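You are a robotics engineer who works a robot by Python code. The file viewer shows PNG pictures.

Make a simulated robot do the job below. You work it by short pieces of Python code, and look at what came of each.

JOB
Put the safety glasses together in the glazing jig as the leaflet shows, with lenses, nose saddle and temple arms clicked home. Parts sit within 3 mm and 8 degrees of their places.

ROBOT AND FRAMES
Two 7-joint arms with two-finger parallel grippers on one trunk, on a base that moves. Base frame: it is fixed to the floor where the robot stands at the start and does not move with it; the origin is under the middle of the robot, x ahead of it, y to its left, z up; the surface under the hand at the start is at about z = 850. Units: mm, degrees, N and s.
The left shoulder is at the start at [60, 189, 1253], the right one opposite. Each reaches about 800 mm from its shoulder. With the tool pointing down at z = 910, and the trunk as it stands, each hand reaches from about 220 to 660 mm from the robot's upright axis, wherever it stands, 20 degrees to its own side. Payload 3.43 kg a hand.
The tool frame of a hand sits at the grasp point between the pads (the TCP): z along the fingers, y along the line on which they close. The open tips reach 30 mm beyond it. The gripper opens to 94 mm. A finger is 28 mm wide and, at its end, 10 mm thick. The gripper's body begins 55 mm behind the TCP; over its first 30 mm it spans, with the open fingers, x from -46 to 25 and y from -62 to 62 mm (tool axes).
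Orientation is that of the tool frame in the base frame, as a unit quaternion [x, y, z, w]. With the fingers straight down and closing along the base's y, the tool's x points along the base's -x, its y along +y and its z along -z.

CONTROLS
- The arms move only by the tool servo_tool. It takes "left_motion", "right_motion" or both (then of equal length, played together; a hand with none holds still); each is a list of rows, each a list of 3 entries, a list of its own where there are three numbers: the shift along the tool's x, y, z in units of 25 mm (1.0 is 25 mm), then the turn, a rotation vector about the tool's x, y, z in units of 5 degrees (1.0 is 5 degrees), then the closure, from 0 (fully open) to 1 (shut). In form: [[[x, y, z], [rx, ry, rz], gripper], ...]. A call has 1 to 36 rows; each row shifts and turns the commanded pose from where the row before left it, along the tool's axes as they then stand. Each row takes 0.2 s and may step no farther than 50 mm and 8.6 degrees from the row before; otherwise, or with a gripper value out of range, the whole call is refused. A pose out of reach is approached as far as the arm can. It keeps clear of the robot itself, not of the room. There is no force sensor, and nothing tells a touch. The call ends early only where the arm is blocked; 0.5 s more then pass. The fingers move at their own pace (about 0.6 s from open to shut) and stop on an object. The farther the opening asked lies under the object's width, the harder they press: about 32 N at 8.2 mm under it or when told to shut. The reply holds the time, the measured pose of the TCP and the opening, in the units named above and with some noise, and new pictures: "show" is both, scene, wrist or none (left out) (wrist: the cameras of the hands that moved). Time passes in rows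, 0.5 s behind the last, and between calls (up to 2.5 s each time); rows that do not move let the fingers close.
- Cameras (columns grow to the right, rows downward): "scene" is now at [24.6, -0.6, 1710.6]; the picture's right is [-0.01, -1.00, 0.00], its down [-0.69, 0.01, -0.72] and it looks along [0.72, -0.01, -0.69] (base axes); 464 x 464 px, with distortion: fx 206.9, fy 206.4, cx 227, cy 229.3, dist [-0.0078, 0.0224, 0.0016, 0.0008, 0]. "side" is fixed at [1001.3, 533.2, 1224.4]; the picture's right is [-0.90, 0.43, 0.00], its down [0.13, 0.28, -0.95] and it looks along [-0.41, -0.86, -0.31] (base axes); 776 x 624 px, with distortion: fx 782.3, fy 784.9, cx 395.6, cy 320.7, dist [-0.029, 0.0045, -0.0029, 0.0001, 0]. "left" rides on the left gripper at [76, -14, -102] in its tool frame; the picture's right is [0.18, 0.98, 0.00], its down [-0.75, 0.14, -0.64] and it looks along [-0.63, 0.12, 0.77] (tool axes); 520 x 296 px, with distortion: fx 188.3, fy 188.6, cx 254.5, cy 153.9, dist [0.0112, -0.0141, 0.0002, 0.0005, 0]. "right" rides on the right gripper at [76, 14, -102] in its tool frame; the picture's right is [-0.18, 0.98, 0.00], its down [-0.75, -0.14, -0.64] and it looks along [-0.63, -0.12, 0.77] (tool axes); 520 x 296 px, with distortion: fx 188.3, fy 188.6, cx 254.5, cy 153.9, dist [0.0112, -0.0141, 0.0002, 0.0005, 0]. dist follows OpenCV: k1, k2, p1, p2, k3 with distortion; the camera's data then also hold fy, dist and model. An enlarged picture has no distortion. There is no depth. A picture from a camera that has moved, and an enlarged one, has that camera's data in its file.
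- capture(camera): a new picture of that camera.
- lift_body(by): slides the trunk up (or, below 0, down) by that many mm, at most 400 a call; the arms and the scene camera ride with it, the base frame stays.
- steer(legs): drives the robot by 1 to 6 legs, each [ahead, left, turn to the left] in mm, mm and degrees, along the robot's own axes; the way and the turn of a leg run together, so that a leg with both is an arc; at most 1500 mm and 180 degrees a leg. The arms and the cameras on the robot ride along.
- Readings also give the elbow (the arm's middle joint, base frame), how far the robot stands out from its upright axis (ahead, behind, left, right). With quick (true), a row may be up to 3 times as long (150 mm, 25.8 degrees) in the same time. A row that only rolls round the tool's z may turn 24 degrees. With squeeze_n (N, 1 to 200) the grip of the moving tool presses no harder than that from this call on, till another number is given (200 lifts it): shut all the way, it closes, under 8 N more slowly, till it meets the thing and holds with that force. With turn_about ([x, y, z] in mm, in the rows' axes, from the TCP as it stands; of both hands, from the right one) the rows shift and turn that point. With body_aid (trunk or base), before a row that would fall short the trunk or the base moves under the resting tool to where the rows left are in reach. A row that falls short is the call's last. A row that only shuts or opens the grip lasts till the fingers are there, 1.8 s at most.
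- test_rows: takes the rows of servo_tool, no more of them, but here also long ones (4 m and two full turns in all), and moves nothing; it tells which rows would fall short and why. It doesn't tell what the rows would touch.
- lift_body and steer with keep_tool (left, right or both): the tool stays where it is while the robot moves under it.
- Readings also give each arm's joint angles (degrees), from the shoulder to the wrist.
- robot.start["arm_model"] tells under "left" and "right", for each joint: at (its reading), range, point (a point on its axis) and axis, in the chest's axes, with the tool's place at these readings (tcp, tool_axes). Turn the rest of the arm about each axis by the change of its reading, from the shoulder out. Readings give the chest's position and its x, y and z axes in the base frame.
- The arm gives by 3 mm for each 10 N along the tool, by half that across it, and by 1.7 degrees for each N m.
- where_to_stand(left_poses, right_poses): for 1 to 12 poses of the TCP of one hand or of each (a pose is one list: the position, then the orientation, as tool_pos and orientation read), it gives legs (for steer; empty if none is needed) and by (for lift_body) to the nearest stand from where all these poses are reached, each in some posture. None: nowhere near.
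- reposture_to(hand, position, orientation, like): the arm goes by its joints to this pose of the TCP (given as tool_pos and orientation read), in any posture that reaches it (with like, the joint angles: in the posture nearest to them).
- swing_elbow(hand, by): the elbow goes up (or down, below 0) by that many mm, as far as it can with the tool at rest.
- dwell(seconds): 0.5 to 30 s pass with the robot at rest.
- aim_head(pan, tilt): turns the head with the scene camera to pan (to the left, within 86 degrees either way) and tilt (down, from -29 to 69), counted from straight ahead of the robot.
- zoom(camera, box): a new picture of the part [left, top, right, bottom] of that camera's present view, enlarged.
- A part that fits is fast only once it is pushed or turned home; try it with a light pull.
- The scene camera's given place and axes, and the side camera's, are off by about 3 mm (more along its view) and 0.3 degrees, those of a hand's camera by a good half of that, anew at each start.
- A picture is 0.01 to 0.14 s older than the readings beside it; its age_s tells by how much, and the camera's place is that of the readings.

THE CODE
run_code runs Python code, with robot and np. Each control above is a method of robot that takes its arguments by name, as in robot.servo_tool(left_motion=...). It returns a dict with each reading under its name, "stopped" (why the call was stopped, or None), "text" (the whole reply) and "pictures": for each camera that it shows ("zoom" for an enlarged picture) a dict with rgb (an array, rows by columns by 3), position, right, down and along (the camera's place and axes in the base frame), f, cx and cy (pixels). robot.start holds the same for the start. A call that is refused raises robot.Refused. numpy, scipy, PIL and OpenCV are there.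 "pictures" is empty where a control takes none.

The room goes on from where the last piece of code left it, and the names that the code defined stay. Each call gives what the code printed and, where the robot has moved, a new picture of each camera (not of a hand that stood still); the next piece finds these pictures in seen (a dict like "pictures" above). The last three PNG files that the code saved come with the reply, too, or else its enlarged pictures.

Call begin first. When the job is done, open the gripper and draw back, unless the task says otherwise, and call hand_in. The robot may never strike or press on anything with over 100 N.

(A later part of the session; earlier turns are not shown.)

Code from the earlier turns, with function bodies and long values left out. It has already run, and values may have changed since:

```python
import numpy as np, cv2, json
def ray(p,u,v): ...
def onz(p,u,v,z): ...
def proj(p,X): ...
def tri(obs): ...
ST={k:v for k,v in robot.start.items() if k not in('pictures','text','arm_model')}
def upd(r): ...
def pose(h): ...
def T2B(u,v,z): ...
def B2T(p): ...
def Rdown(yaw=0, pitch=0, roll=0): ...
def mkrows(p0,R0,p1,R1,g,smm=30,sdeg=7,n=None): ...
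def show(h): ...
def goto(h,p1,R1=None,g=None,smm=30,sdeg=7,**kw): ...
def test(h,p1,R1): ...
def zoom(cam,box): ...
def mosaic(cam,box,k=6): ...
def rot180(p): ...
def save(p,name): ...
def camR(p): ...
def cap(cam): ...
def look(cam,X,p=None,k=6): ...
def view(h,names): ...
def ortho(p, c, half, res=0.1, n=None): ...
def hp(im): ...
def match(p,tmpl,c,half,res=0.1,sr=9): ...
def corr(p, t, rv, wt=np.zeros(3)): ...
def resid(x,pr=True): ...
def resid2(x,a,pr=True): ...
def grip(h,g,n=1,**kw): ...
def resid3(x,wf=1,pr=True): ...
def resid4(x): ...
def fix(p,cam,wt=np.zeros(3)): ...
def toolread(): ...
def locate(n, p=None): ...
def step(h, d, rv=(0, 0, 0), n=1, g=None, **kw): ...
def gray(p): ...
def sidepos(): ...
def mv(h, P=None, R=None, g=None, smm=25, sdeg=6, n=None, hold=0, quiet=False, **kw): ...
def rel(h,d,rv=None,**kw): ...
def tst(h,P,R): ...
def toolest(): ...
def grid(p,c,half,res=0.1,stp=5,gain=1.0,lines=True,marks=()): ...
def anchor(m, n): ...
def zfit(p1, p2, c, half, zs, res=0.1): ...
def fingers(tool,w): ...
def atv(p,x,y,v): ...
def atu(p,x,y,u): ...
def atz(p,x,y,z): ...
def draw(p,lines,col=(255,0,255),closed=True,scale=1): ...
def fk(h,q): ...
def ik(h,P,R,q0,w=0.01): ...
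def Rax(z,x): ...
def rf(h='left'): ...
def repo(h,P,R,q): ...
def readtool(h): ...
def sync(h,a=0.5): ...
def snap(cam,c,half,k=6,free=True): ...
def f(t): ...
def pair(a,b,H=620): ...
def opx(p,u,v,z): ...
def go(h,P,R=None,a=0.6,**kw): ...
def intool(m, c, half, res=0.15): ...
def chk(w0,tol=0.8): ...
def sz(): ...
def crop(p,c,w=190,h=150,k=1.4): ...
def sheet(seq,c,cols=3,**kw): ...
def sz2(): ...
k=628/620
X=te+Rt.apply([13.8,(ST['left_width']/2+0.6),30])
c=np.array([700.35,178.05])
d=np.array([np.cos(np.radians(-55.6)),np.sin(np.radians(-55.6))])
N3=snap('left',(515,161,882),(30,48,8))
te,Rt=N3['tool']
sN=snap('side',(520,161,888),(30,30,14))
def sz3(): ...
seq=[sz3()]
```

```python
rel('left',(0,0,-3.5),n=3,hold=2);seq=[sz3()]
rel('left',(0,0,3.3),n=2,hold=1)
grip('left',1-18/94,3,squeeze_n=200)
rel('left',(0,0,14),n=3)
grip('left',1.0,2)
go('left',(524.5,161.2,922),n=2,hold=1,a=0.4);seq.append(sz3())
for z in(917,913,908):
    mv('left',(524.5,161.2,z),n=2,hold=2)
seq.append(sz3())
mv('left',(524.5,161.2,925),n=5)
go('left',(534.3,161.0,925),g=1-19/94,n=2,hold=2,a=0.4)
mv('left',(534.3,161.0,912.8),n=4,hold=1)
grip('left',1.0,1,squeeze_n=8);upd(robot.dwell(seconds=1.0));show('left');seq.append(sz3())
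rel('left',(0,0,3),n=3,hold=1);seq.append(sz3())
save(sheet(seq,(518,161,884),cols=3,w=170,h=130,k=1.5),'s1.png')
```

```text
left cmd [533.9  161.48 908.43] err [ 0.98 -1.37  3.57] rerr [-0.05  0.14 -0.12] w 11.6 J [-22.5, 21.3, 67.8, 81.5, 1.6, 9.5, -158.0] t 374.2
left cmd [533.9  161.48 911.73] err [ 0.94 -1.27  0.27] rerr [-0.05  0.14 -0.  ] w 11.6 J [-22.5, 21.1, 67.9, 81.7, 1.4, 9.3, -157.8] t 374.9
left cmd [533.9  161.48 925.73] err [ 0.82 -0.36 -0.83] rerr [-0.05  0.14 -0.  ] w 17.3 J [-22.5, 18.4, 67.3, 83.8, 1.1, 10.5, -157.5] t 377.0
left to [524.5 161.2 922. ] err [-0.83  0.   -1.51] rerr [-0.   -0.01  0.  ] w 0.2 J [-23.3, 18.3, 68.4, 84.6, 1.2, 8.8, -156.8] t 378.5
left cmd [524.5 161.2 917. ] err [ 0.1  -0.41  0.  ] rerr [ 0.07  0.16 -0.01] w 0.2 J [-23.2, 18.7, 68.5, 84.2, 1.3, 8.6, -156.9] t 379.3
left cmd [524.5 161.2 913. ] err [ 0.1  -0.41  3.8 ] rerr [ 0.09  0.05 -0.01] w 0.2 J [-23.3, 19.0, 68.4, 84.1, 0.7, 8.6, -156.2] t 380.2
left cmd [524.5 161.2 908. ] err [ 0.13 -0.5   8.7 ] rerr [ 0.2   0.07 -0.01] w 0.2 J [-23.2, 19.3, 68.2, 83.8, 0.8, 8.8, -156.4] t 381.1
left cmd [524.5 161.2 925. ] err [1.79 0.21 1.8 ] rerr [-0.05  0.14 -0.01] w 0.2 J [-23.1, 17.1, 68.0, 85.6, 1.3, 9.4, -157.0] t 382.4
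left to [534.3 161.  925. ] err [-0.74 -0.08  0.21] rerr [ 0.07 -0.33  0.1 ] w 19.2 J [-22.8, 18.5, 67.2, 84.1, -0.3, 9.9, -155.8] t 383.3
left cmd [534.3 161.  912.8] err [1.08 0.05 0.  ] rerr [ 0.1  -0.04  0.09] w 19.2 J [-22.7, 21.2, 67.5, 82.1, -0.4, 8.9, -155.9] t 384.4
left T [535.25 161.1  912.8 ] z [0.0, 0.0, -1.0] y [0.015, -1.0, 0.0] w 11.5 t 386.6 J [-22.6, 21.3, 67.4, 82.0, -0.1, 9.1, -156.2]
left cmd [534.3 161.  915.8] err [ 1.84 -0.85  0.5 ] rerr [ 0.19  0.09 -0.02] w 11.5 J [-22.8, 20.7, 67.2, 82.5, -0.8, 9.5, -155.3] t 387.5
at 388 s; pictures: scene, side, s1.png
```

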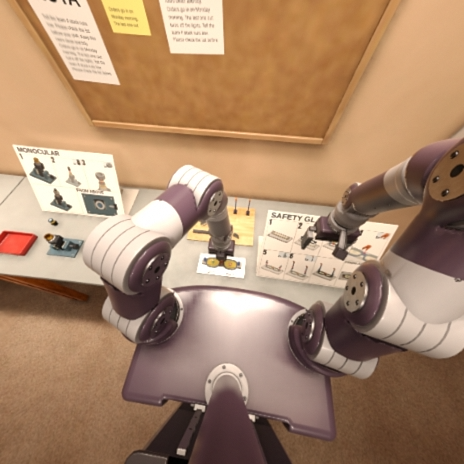

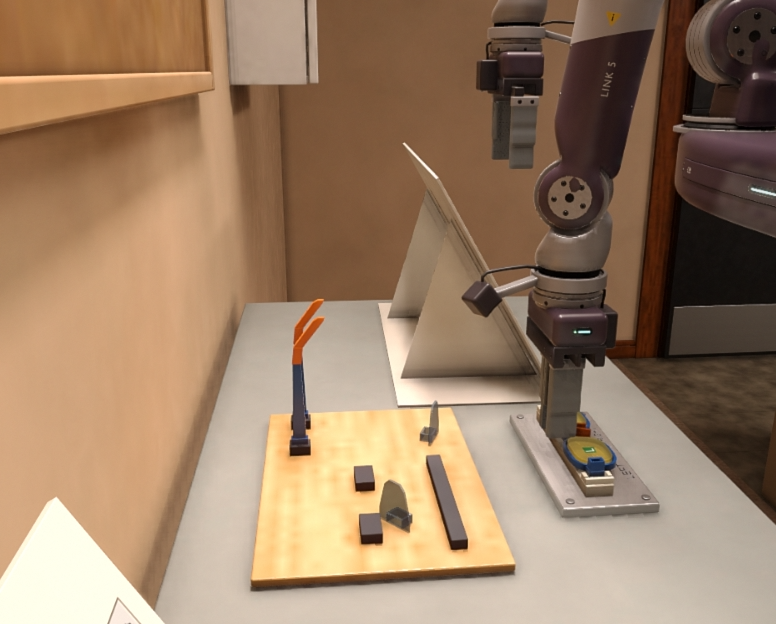

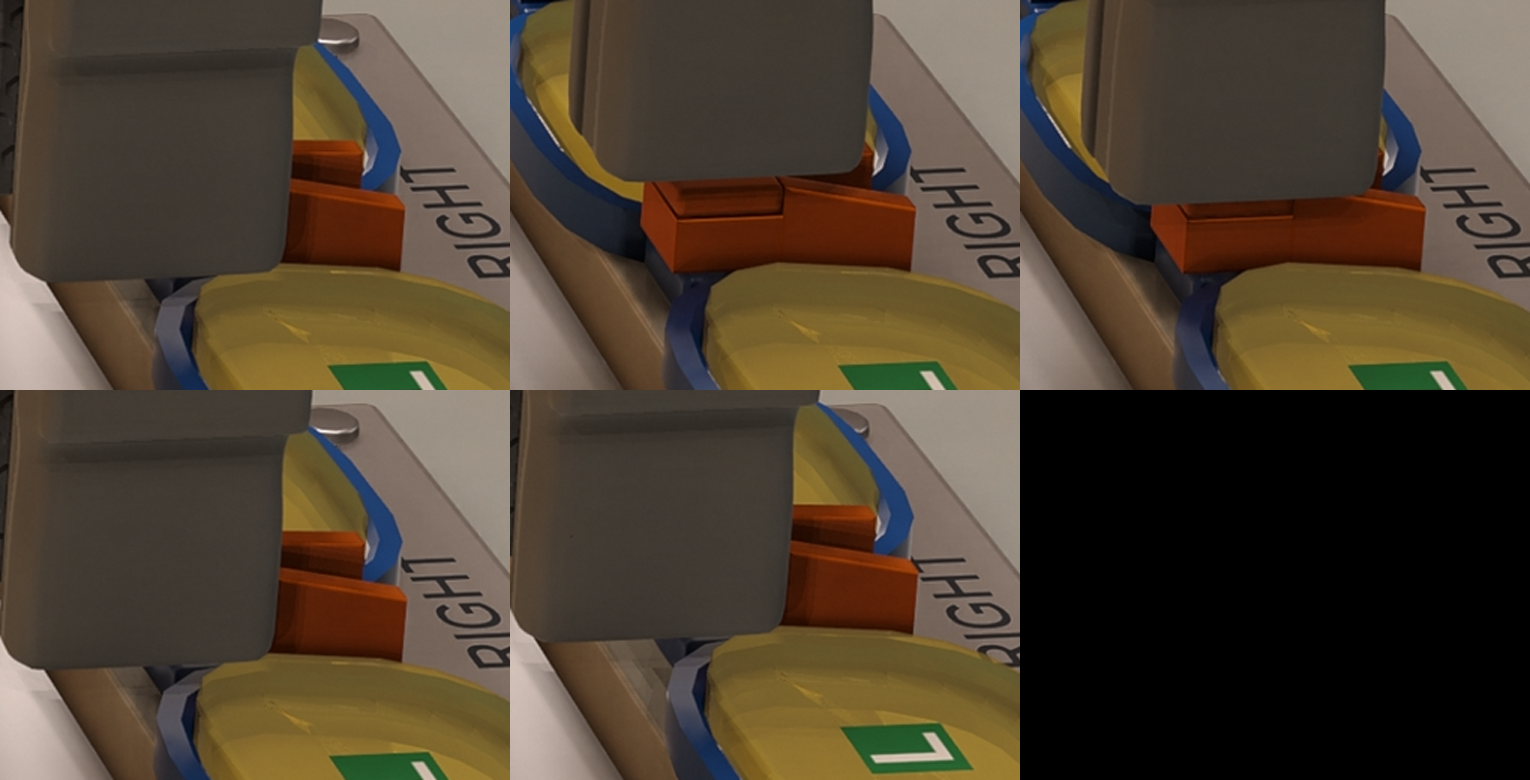

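```python
rel('left',(0,0,-3.3),n=3,hold=1)
grip('left',1-19/94,3,squeeze_n=200)
rel('left',(0,0,30),n=4)
go('left',(560,190,965),Rdown(-90,0),sdeg=8)
go('left',(640,230,970),Rdown(0,0),g=0,sdeg=8)
go('left',(705,275,960),Rdown(0,0),hold=1)
sJ1=snap('side',(518,161,882),(28,84,12))
S1=snap('left',(704,274,875),(26,26,22));te,Rt=S1['tool'];print(B2T(te))
save(pair(grid(S1,(706,274,868.5),(25,25),0.07),grid(S1,(706,274,859.7),(25,25),0.07),715),'w1.png');save(sJ1,'s1.png')
```

```text
left cmd [534.3 161.  912.5] err [ 1.68 -1.01 -0.1 ] rerr [ 0.17  0.2  -0.04] w 11.5 J [-22.6, 21.5, 67.2, 81.9, -0.1, 9.4, -156.2] t 388.4
left cmd [534.3 161.  942.5] err [ 1.83 -0.53 -0.5 ] rerr [-0.37 -0.01  0.09] w 18.3 J [-22.4, 14.9, 67.1, 85.4, 1.9, 12.4, -158.4] t 390.7
left to [560. 190. 965.] err [0.63 0.23 0.33] rerr [-0.22  0.   -0.14] w 18.3 J [-15.6, 12.8, 63.0, 87.3, 0.7, 16.7, -74.9] t 393.6
left to [640. 230. 970.] err [ 1.22 -0.07 -0.4 ] rerr [0.12 0.37 0.15] w 94.1 J [-6.8, 24.8, 53.3, 75.2, -0.2, 26.9, 7.3] t 396.6
left to [705. 275. 960.] err [-0.3   0.08  0.53] rerr [ 0.05  0.02 -0.03] w 94.1 J [0.1, 37.9, 45.3, 62.2, -0.2, 34.5, 0.4] t 398.1
[704.75 275.06 960.44]
at 398 s; pictures: scene, left, side, w1.png, s1.png
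```

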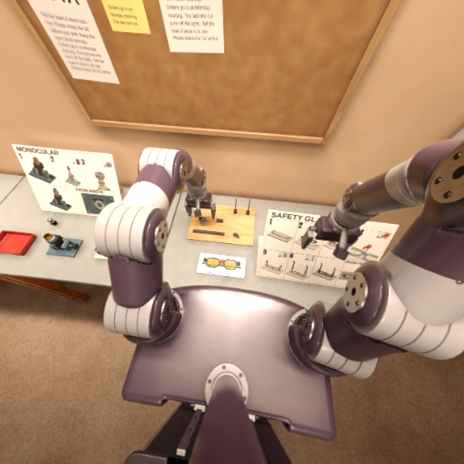

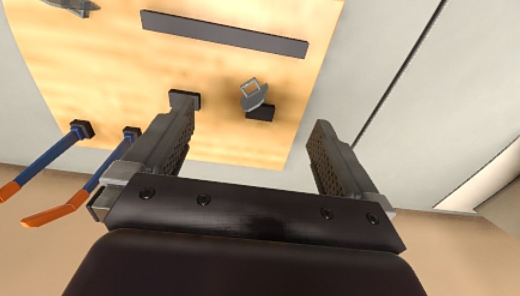

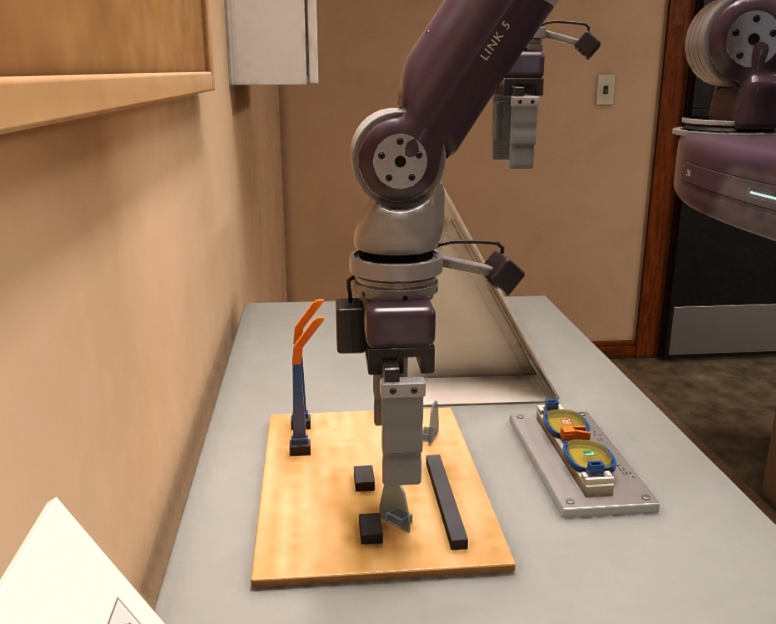

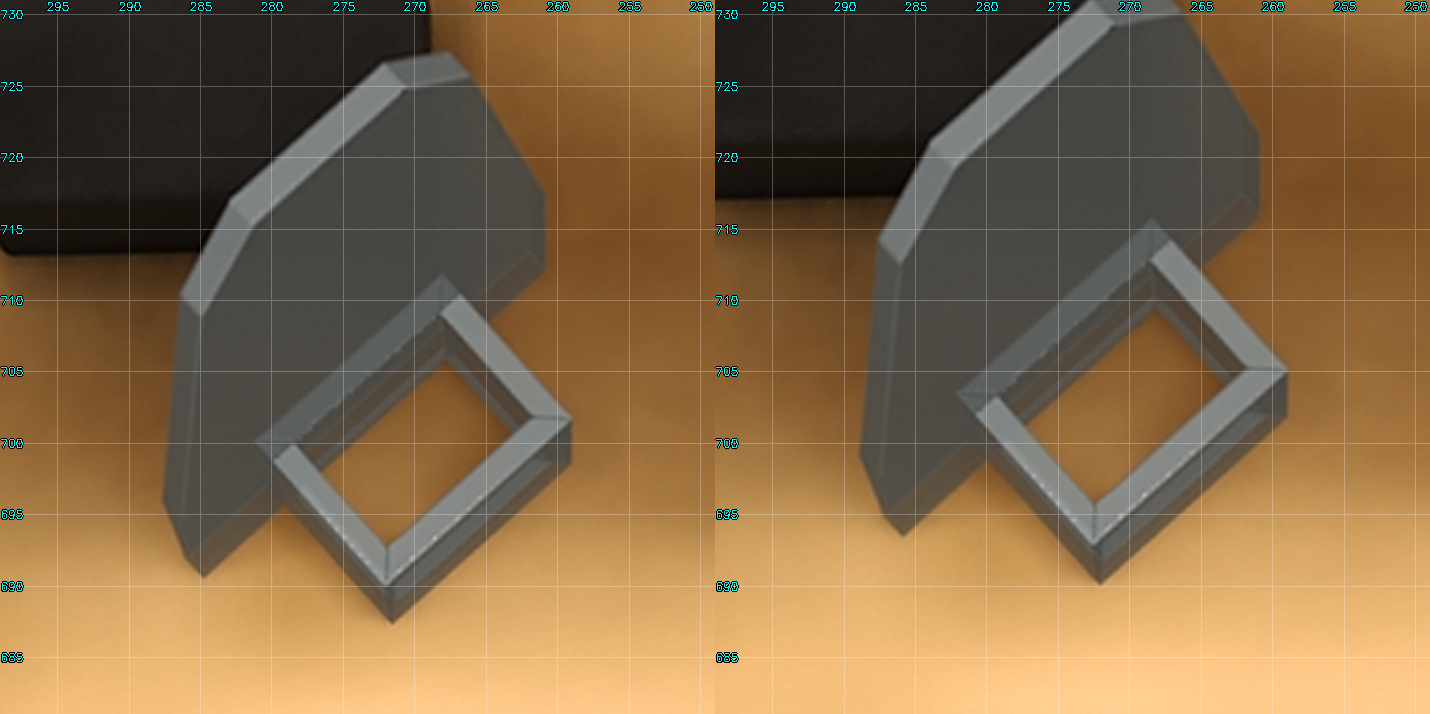

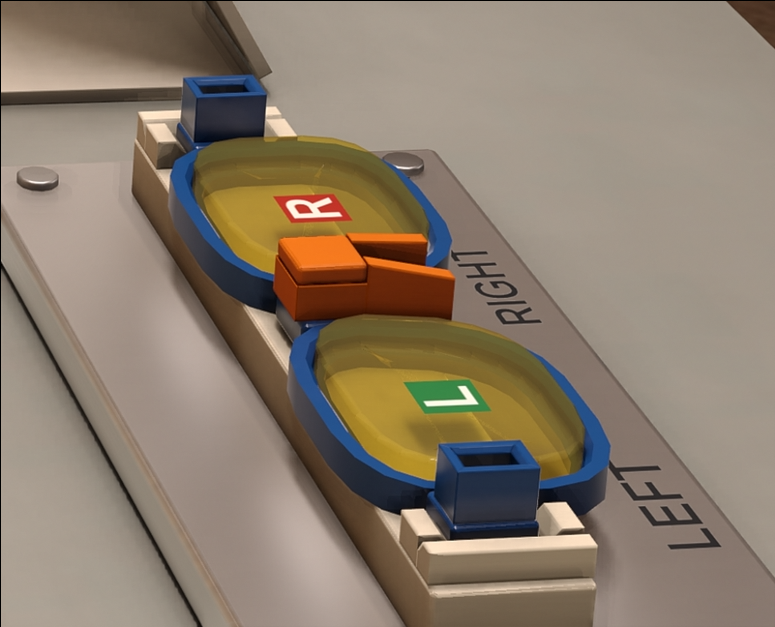

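```python
go('left',(705.4,274,945),Rdown(-48,0),g=1-16/94,sdeg=7)
go('left',(705.4,274,925),smm=8,hold=1,a=0.4)
S2=snap('left',(704,274,875),(26,26,22));te,Rt=S2['tool'];print(B2T(te))
sS=snap('side',(704,274,880),(22,22,22))
save(pair(grid(S2,(704,274,868.3),(25,25),0.08,marks=fingers((te,Rt),ST['left_width'])),sS),'w1.png')
```

```text
left to [705.4 274.  945. ] err [-0.28 -1.05  1.88] rerr [-0.18 -0.03 -0.  ] w 15.9 J [-0.1, 40.2, 45.0, 61.4, 0.3, 33.2, -47.8] t 400.6
left to [705.4 274.  925. ] err [ 0.35 -1.6   0.6 ] rerr [-0.05  0.01  0.11] w 15.9 J [0.0, 43.7, 45.0, 59.5, 0.3, 31.6, -47.9] t 401.6
[705.66 272.78 925.46]
at 402 s; pictures: scene, left, side, w1.png
```

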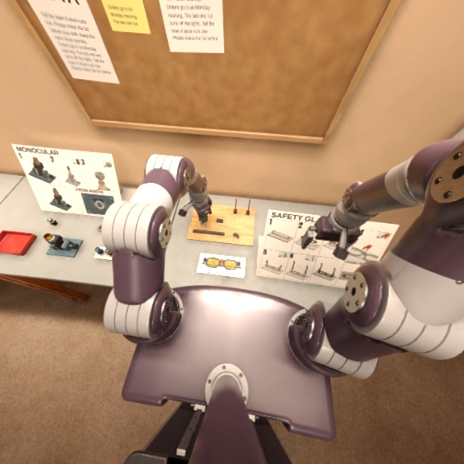

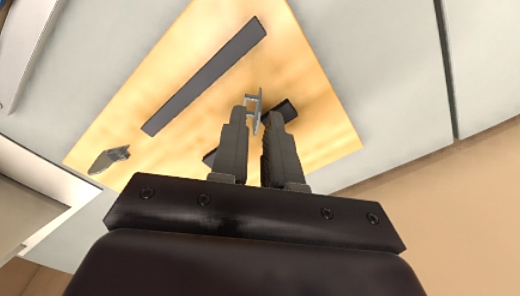

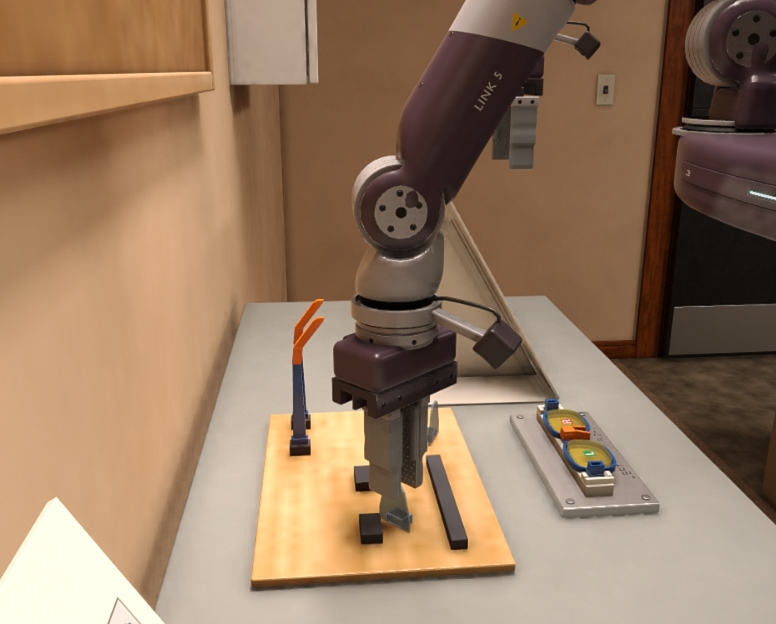

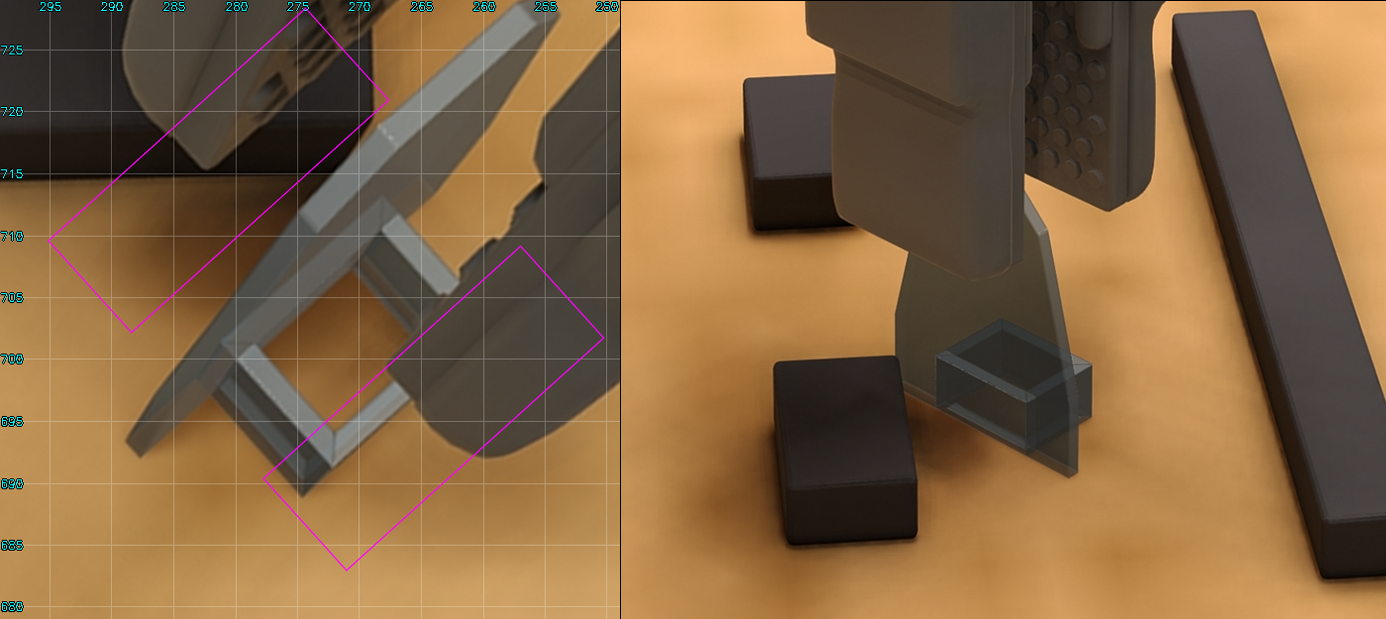

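```python
rel('left',(1.0,1.2,-11.7),n=4,hold=1)
grip('left',1-7/94,2)
S2=snap('left',(704,274,875),(26,26,22));te,Rt=S2['tool'];print(B2T(te))
ga=grid(S2,(704,274,868.3),(22,22),0.08,marks=fingers((te,Rt),ST['left_width']))
grip('left',1.0,1,squeeze_n=14);upd(robot.dwell(seconds=1.0));show('left')
sS=snap('side',(704,274,880),(22,22,22))
rel('left',(0,0,8),n=3);upd(robot.dwell(seconds=1.5));show('left')
S3=snap('left',(704,274,883),(26,26,22));te,Rt=S3['tool'];print(B2T(te))
sS2=snap('side',(704,274,880),(22,22,22))
save(np.hstack([ga,grid(S3,(704,274,876.3),(22,22),0.08,marks=fingers((te,Rt),ST['left_width']))]),'w1.png');save(pair(sS,sS2),'s1.png')
```

```text
left cmd [706.54 274.56 913.54] err [ 0.73 -0.56  0.76] rerr [-0.04 -0.18  0.02] w 15.9 J [0.2, 45.8, 44.7, 58.2, 0.3, 31.0, -48.0] t 402.7
[706.59 274.2  914.06]
left T [707.12 273.83 914.1 ] z [-0.0, -0.002, -1.0] y [0.742, 0.67, -0.002] w 1.3 t 405.1 J [0.1, 45.9, 44.7, 58.2, 0.3, 31.1, -48.0]
left cmd [706.54 274.56 921.54] err [-0.22  1.43  0.56] rerr [0.02 0.04 0.02] w 1.3 J [0.3, 44.5, 44.8, 59.1, 0.3, 31.5, -48.1] t 406.2
left T [706.3  275.77 922.4 ] z [-0.0, -0.002, -1.0] y [0.742, 0.67, -0.002] w 1.3 t 407.7 J [0.2, 44.5, 44.8, 59.1, 0.3, 31.5, -48.1]
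[706.1  275.22 922.04]
at 408 s; pictures: scene, left, side, w1.png, s1.png
```

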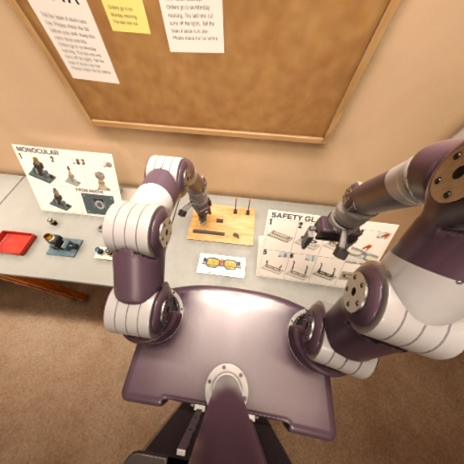

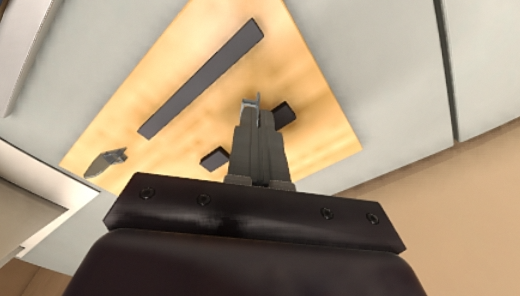

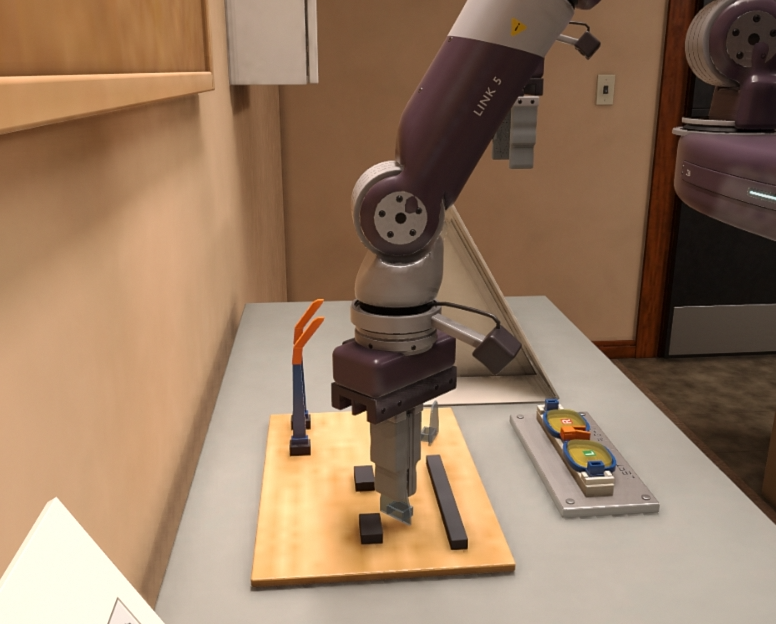

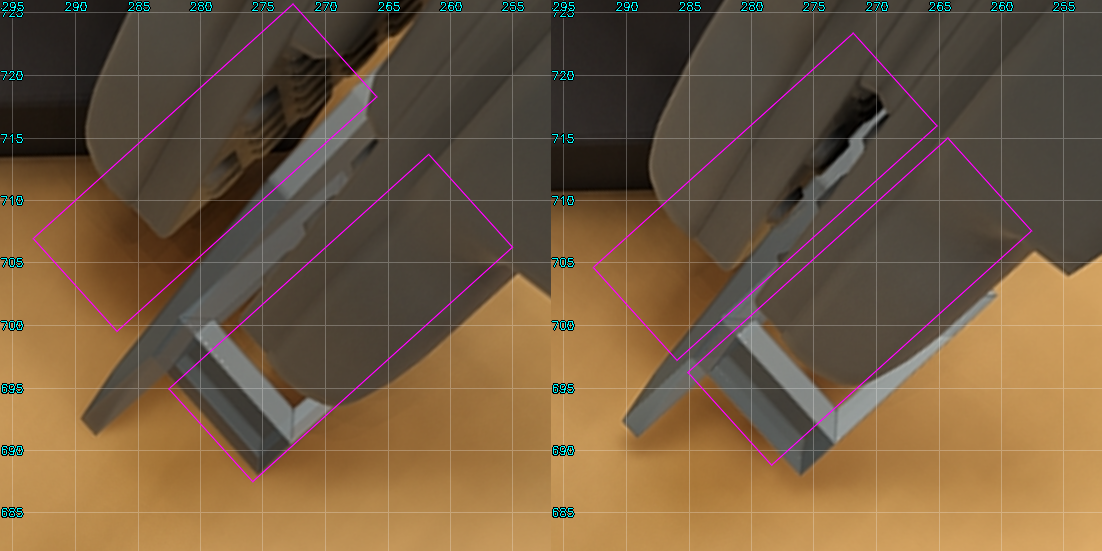

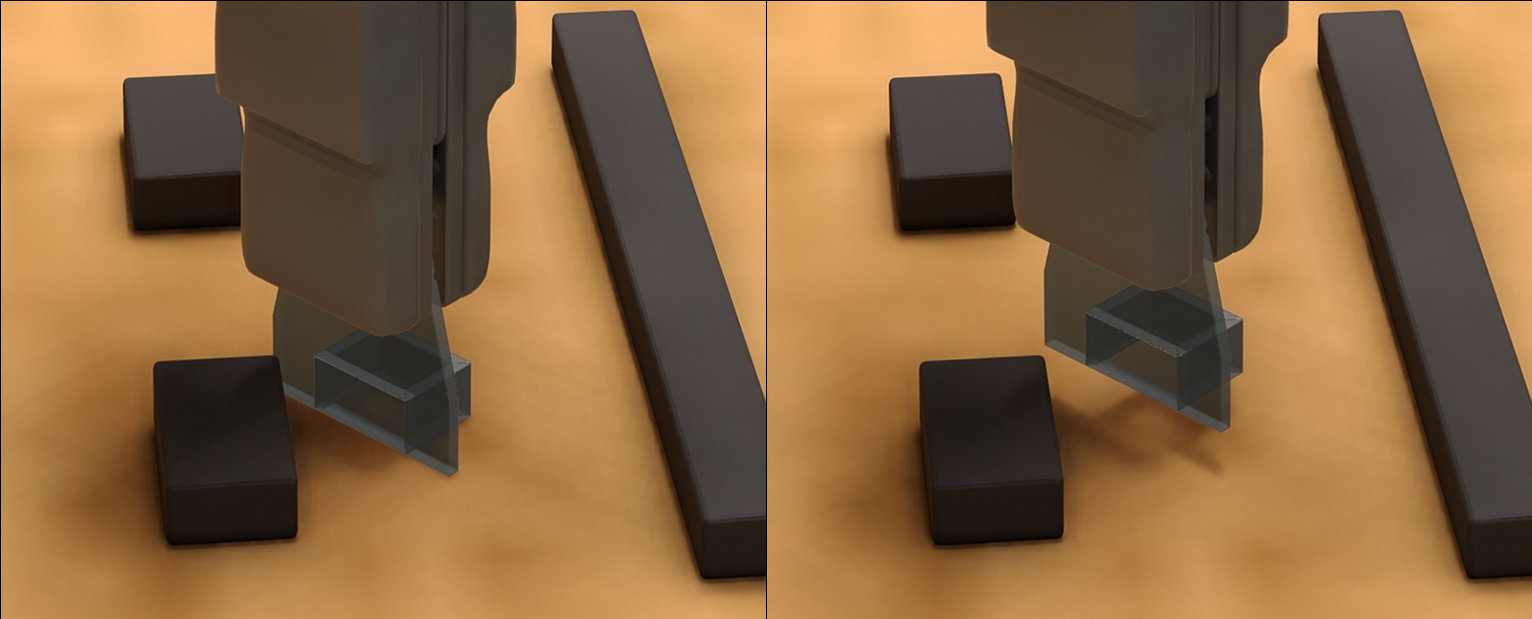

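```python
print('Llug',atv(sJ1,452,475,235.2),atv(sJ1,539,471,235.2),'Rlug',atv(sJ1,196,94,95.8),atv(sJ1,267,91,95.8))
go('left',(704,276,950),smm=10);chk(1.3,0.5)
go('left',(600,260,955),Rdown(0.75,0),smm=14,sdeg=5);chk(1.3,0.5)
go('left',(519.6,236.7,957),smm=14);chk(1.3,0.5)
go('left',(519.6,236.7,947),smm=5,hold=1,a=0.4);chk(1.3,0.5)
S4=snap('left',(516,228,890),(24,24,14));te,Rt=S4['tool'];print(B2T(te))
sS=snap('side',(519,232,895),(22,18,22))
zb=B2T(te)[2]-54.3
save(np.hstack([grid(S4,(516,228,887.3),(18,18),0.06),grid(S4,(516,228,zb),(18,18),0.06)]),'w1.png');save(cv2.resize(sS['rgb'][130:500,200:580],None,fx=2,fy=2,interpolation=cv2.INTER_CUBIC),'s1.png')
```

```text
Llug [526.06 235.2  885.84] [512.52 235.2  885.88] Rlug [527.43  95.8  887.78] [514.36  95.8  887.86]
left to [704. 276. 950.] err [2.6  0.66 0.03] rerr [-0.03 -0.03 -0.04] w 1.3 J [0.5, 40.1, 44.6, 61.7, 0.2, 33.5, -48.3] t 408.6
left to [600. 260. 955.] err [-1.17 -1.18 -1.42] rerr [ 0.08 -0.05  0.02] w 1.3 J [-2.6, 19.8, 59.1, 82.6, -0.2, 18.3, 3.8] t 411.1
left to [519.6 236.7 957. ] err [-0.83  1.13  0.03] rerr [-0.04 -0.1  -0.1 ] w 1.3 J [-8.3, 7.0, 67.0, 97.2, -0.7, 8.6, 9.9] t 412.8
left to [519.6 236.7 947. ] err [ 0.04  1.12 -0.26] rerr [ 0.07 -0.04 -0.17] w 1.3 J [-8.3, 9.1, 67.5, 95.5, -0.6, 7.6, 9.8] t 413.7
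[519.63 237.55 946.8 ]
at 414 s; pictures: scene, left, side, w1.png, s1.png
```

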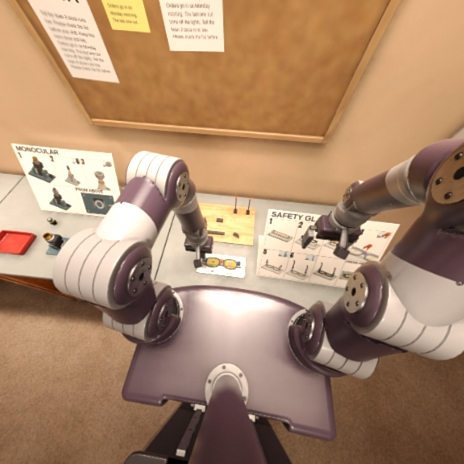

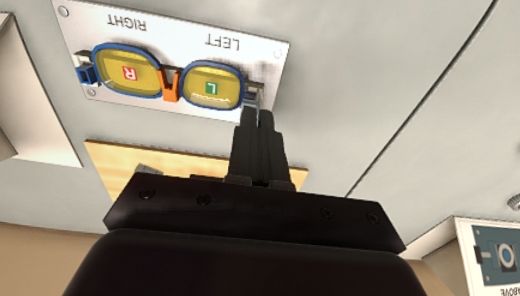

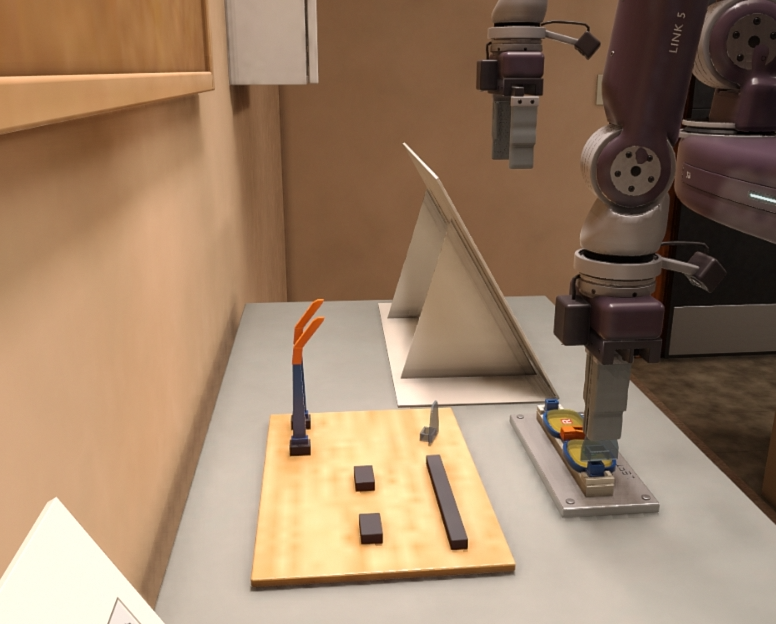

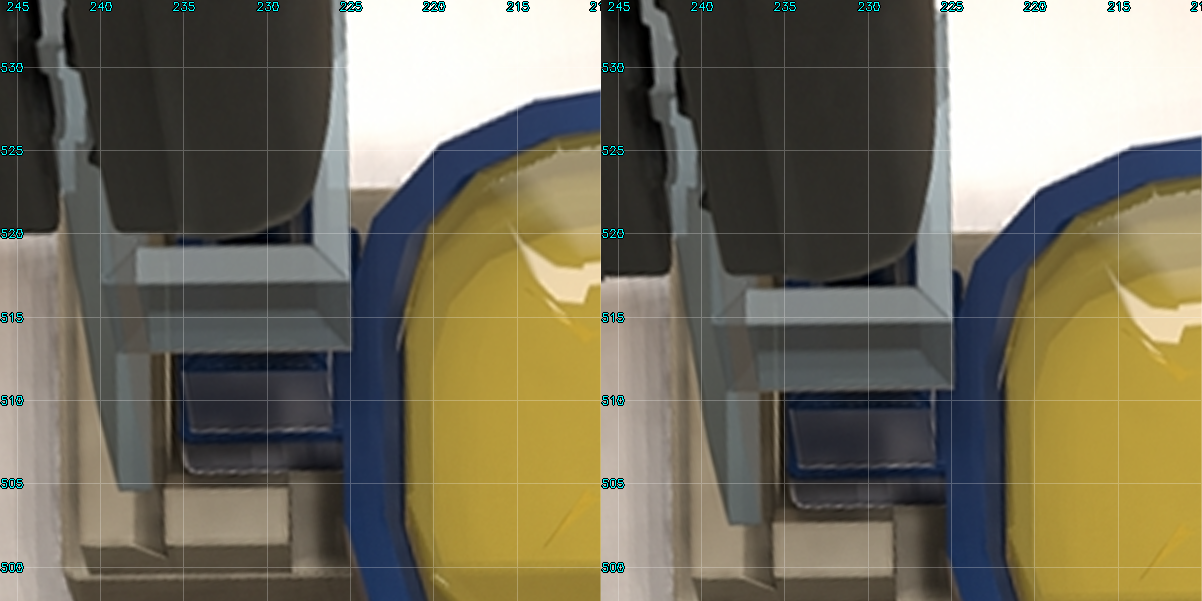

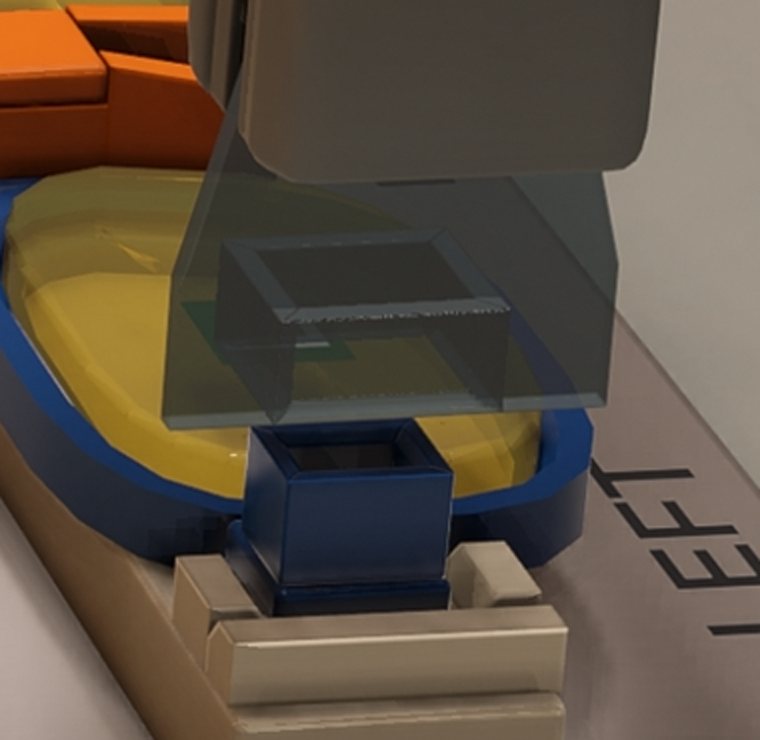

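```python
f=lambda x,y:(200+x/2,130+y/2)
a,b=atv(sS,*f(163,430),238.5),atv(sS,*f(606,406),238.3);print('plate',a,b,(a+b)/2)
a,b=atv(sS,*f(290,479),235.2),atv(sS,*f(451,474),235.2);print('lug',a,b,(a+b)/2)
a,b=atv(sS,*f(280,323),238.4),atv(sS,*f(510,311),238.3);print('sleeve top',a,b,(a+b)/2)
a,b=atv(sS,*f(231,645),243),atv(sS,*f(568,631),242.7);print('wall top',a,b,(a+b)/2)
```

```text
plate [536.5 238.5 892.9] [502.12 238.3  893.22] [519.31 238.4  893.06]
lug [525.09 235.2  886.47] [512.51 235.2  886.3 ] [518.8  235.2  886.39]
sleeve top [528.08 238.4  901.43] [510.29 238.3  901.57] [519.18 238.35 901.5 ]
wall top [531.51 243.   876.96] [505.23 242.7  876.69] [518.37 242.85 876.82]
at 414 s; pictures: none, as the robot has not moved
```

```python
rel('left',(-0.3,-0.95,-4.8),n=3,hold=1)
S4=snap('left',(516,228,890),(24,24,14));te,Rt=S4['tool'];print(B2T(te))
sS=snap('side',(519,232,895),(22,18,22))
save(pair(grid(S4,(514,230,887),(14,14),0.045),sS['rgb'][190:500,240:560]),'w1.png')
```

```text
left cmd [519.32 236.2  942.1 ] err [0.54 0.25 1.1 ] rerr [-0.01 -0.11 -0.03] w 1.3 J [-8.6, 10.1, 67.9, 94.7, -0.7, 7.1, 10.2] t 414.5
[519.81 236.11 942.6 ]
at 415 s; pictures: scene, left, side, w1.png
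```

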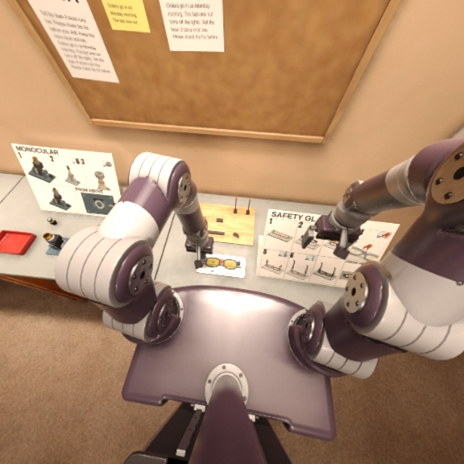

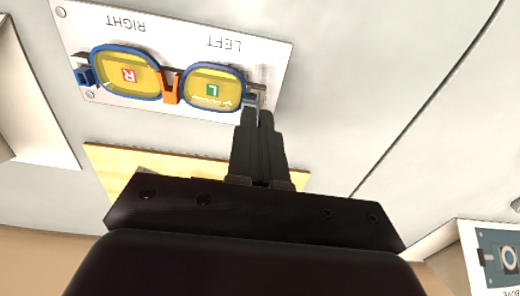

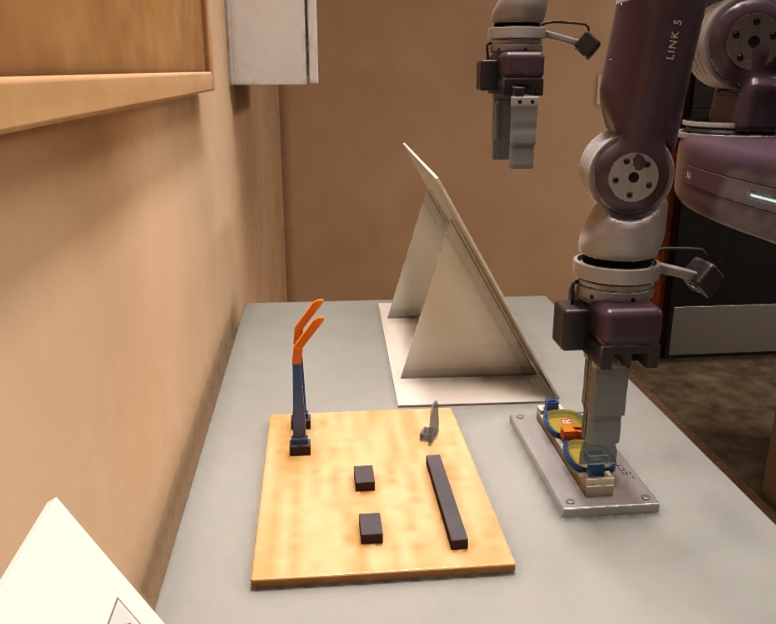

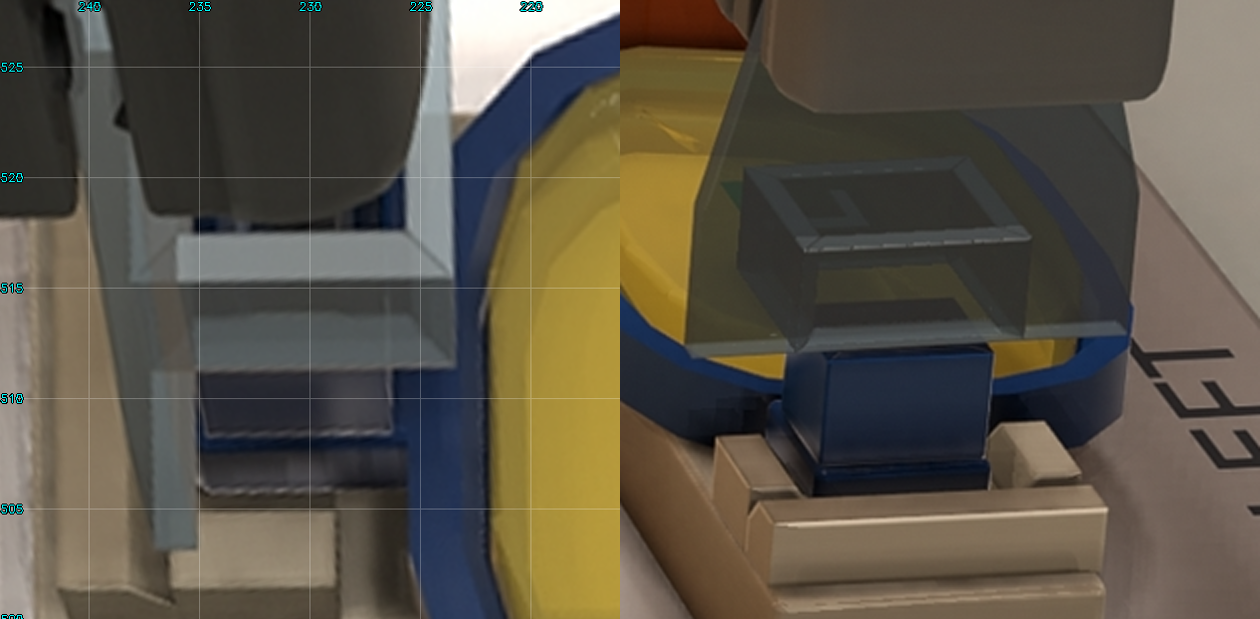

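```python
seq=[];gs=[]
for d in[(-0.5,0.45,-3),(0,0,-3.5),(0,0,-3.2)]:
    rel('left',d,n=3,hold=1);seq.append(sz2());S4=snap('left',(516,228,885),(16,16,8));gs.append(grid(S4,(512,230,882),(14,14),0.055))
save(sheet(seq,(519,235,888),cols=3,w=145,h=150,k=1.75),'s1.png');save(np.hstack(gs),'w1.png')
```

```text
left cmd [518.82 236.65 939.1 ] err [-0.57 -0.16  1.5 ] rerr [-0.01 -0.11 -0.03] w 1.3 J [-8.6, 10.6, 68.2, 94.5, -0.7, 6.5, 10.3] t 415.4
left cmd [518.82 236.65 935.6 ] err [ 1.51 -0.03  1.6 ] rerr [-0.01 -0.11 -0.03] w 1.3 J [-8.5, 11.3, 68.4, 93.9, -0.7, 6.3, 10.1] t 416.3
left cmd [518.82 236.65 932.4 ] err [ 1.22  0.18 -0.3 ] rerr [-0.01 -0.11 -0.03] w 1.3 J [-8.5, 12.2, 68.6, 93.2, -0.7, 5.9, 10.1] t 417.2
at 417 s; pictures: scene, left, side, s1.png, w1.png
```

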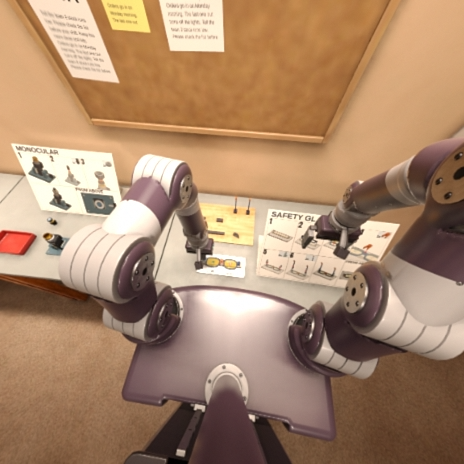

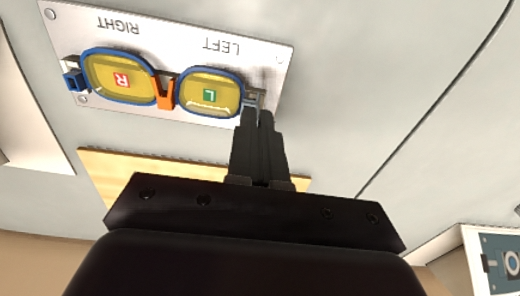

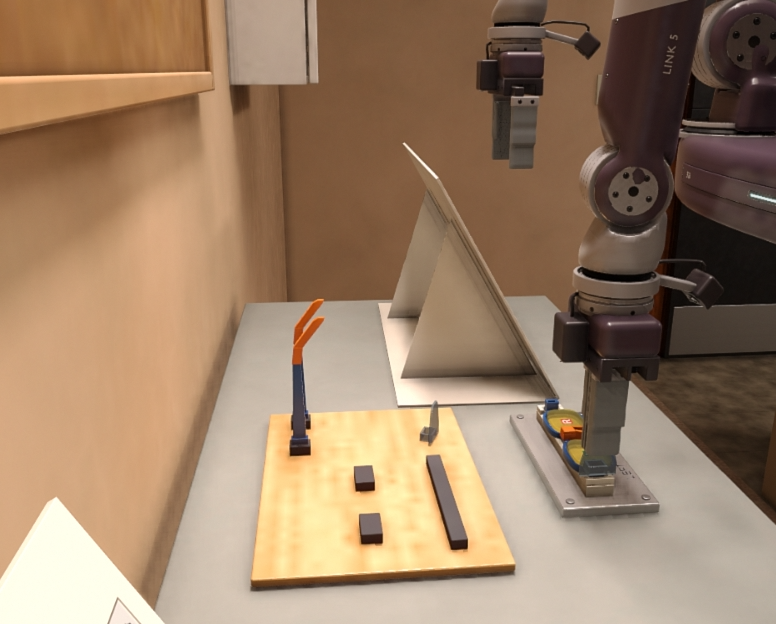

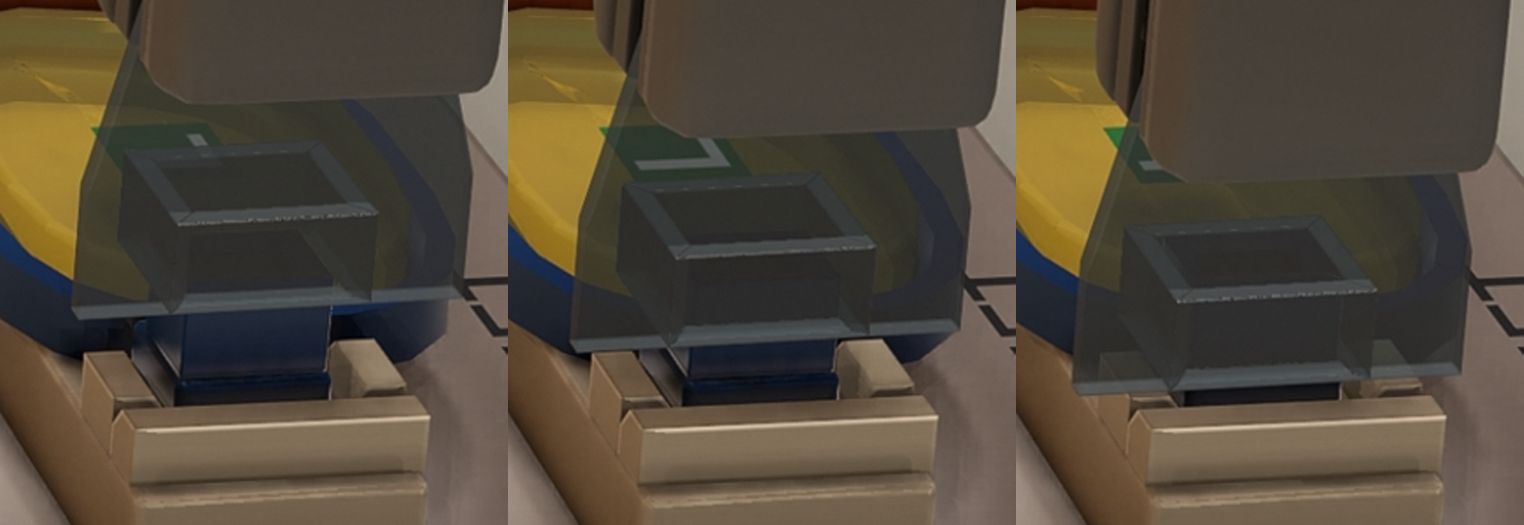

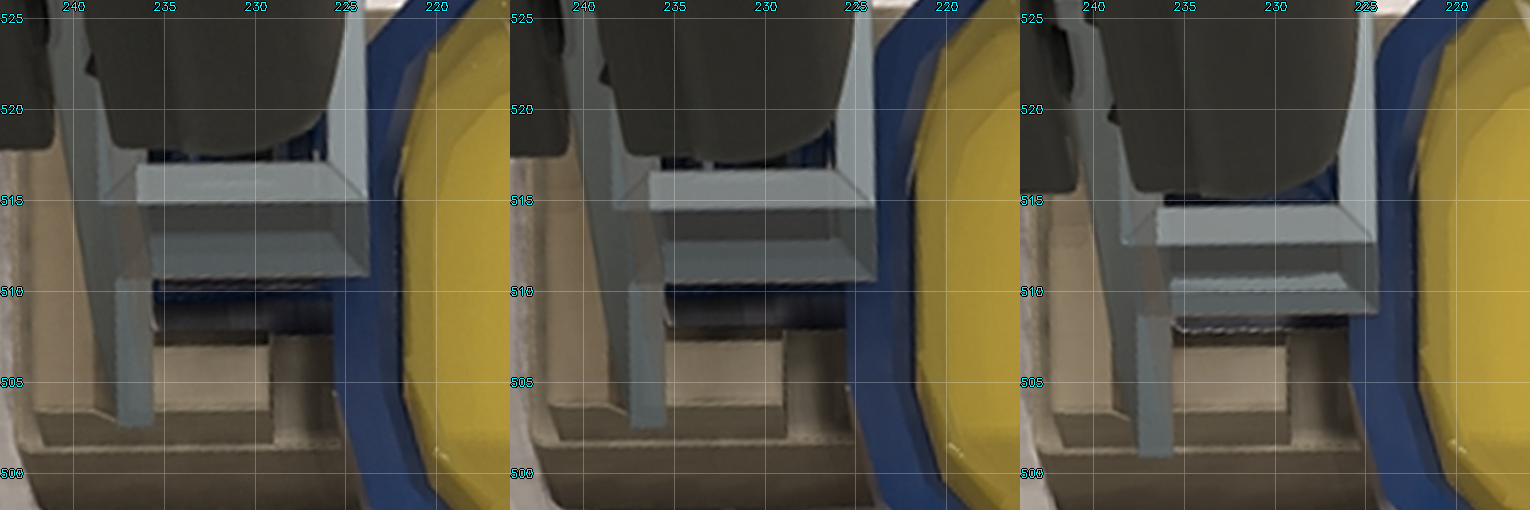

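```python
rel('left',(0,0,-2.0),n=2,hold=1);a0=sz2()
rel('left',(0,0,1.3),n=1,hold=1)
grip('left',1-12/94,3,squeeze_n=200)
rel('left',(0,0,30),n=5);a1=sz2()
go('left',(600,170,975),Rdown(0,0),g=0)
go('left',(665,125,960),Rdown(0,0),hold=1)
S1=snap('left',(657,116,875),(26,28,22));te,Rt=S1['tool'];print(B2T(te))
save(pair(grid(S1,(658,116,868.3),(25,25),0.07),grid(S1,(658,116,859.7),(25,25),0.07),715),'w1.png');save(sheet([a0,a1],(519,235,893),cols=2,w=165,h=180,k=1.75),'s1.png')
```

```text
left cmd [518.82 236.65 930.4 ] err [0.26 0.47 3.1 ] rerr [-0.12 -0.13 -0.03] w 1.3 J [-8.5, 12.1, 68.7, 93.3, -0.8, 5.6, 10.2] t 417.9
left cmd [518.82 236.65 931.7 ] err [0.08 0.08 2.1 ] rerr [-0.01 -0.11 -0.03] w 1.3 J [-8.6, 12.0, 68.7, 93.4, -0.8, 5.7, 10.3] t 418.4
left cmd [518.82 236.65 961.7 ] err [ 0.82 -1.35  1.  ] rerr [-0.01 -0.11 -0.03] w 12.3 J [-8.9, 7.4, 66.6, 97.2, -0.6, 8.5, 10.4] t 420.8
left to [600. 170. 975.] err [ 0.58  1.52 -2.37] rerr [ 0.26 -0.01  0.17] w 93.6 J [-17.1, 20.2, 56.4, 80.9, -0.6, 22.5, 18.1] t 423.0
left to [665. 125. 960.] err [-0.02 -0.38 -0.32] rerr [ 0.02 -0.22 -0.37] w 93.6 J [-20.4, 36.0, 47.1, 64.8, -0.2, 31.9, 20.6] t 424.5
[664.98 124.68 959.73]
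at 424 s; pictures: scene, left, side, w1.png, s1.png
```

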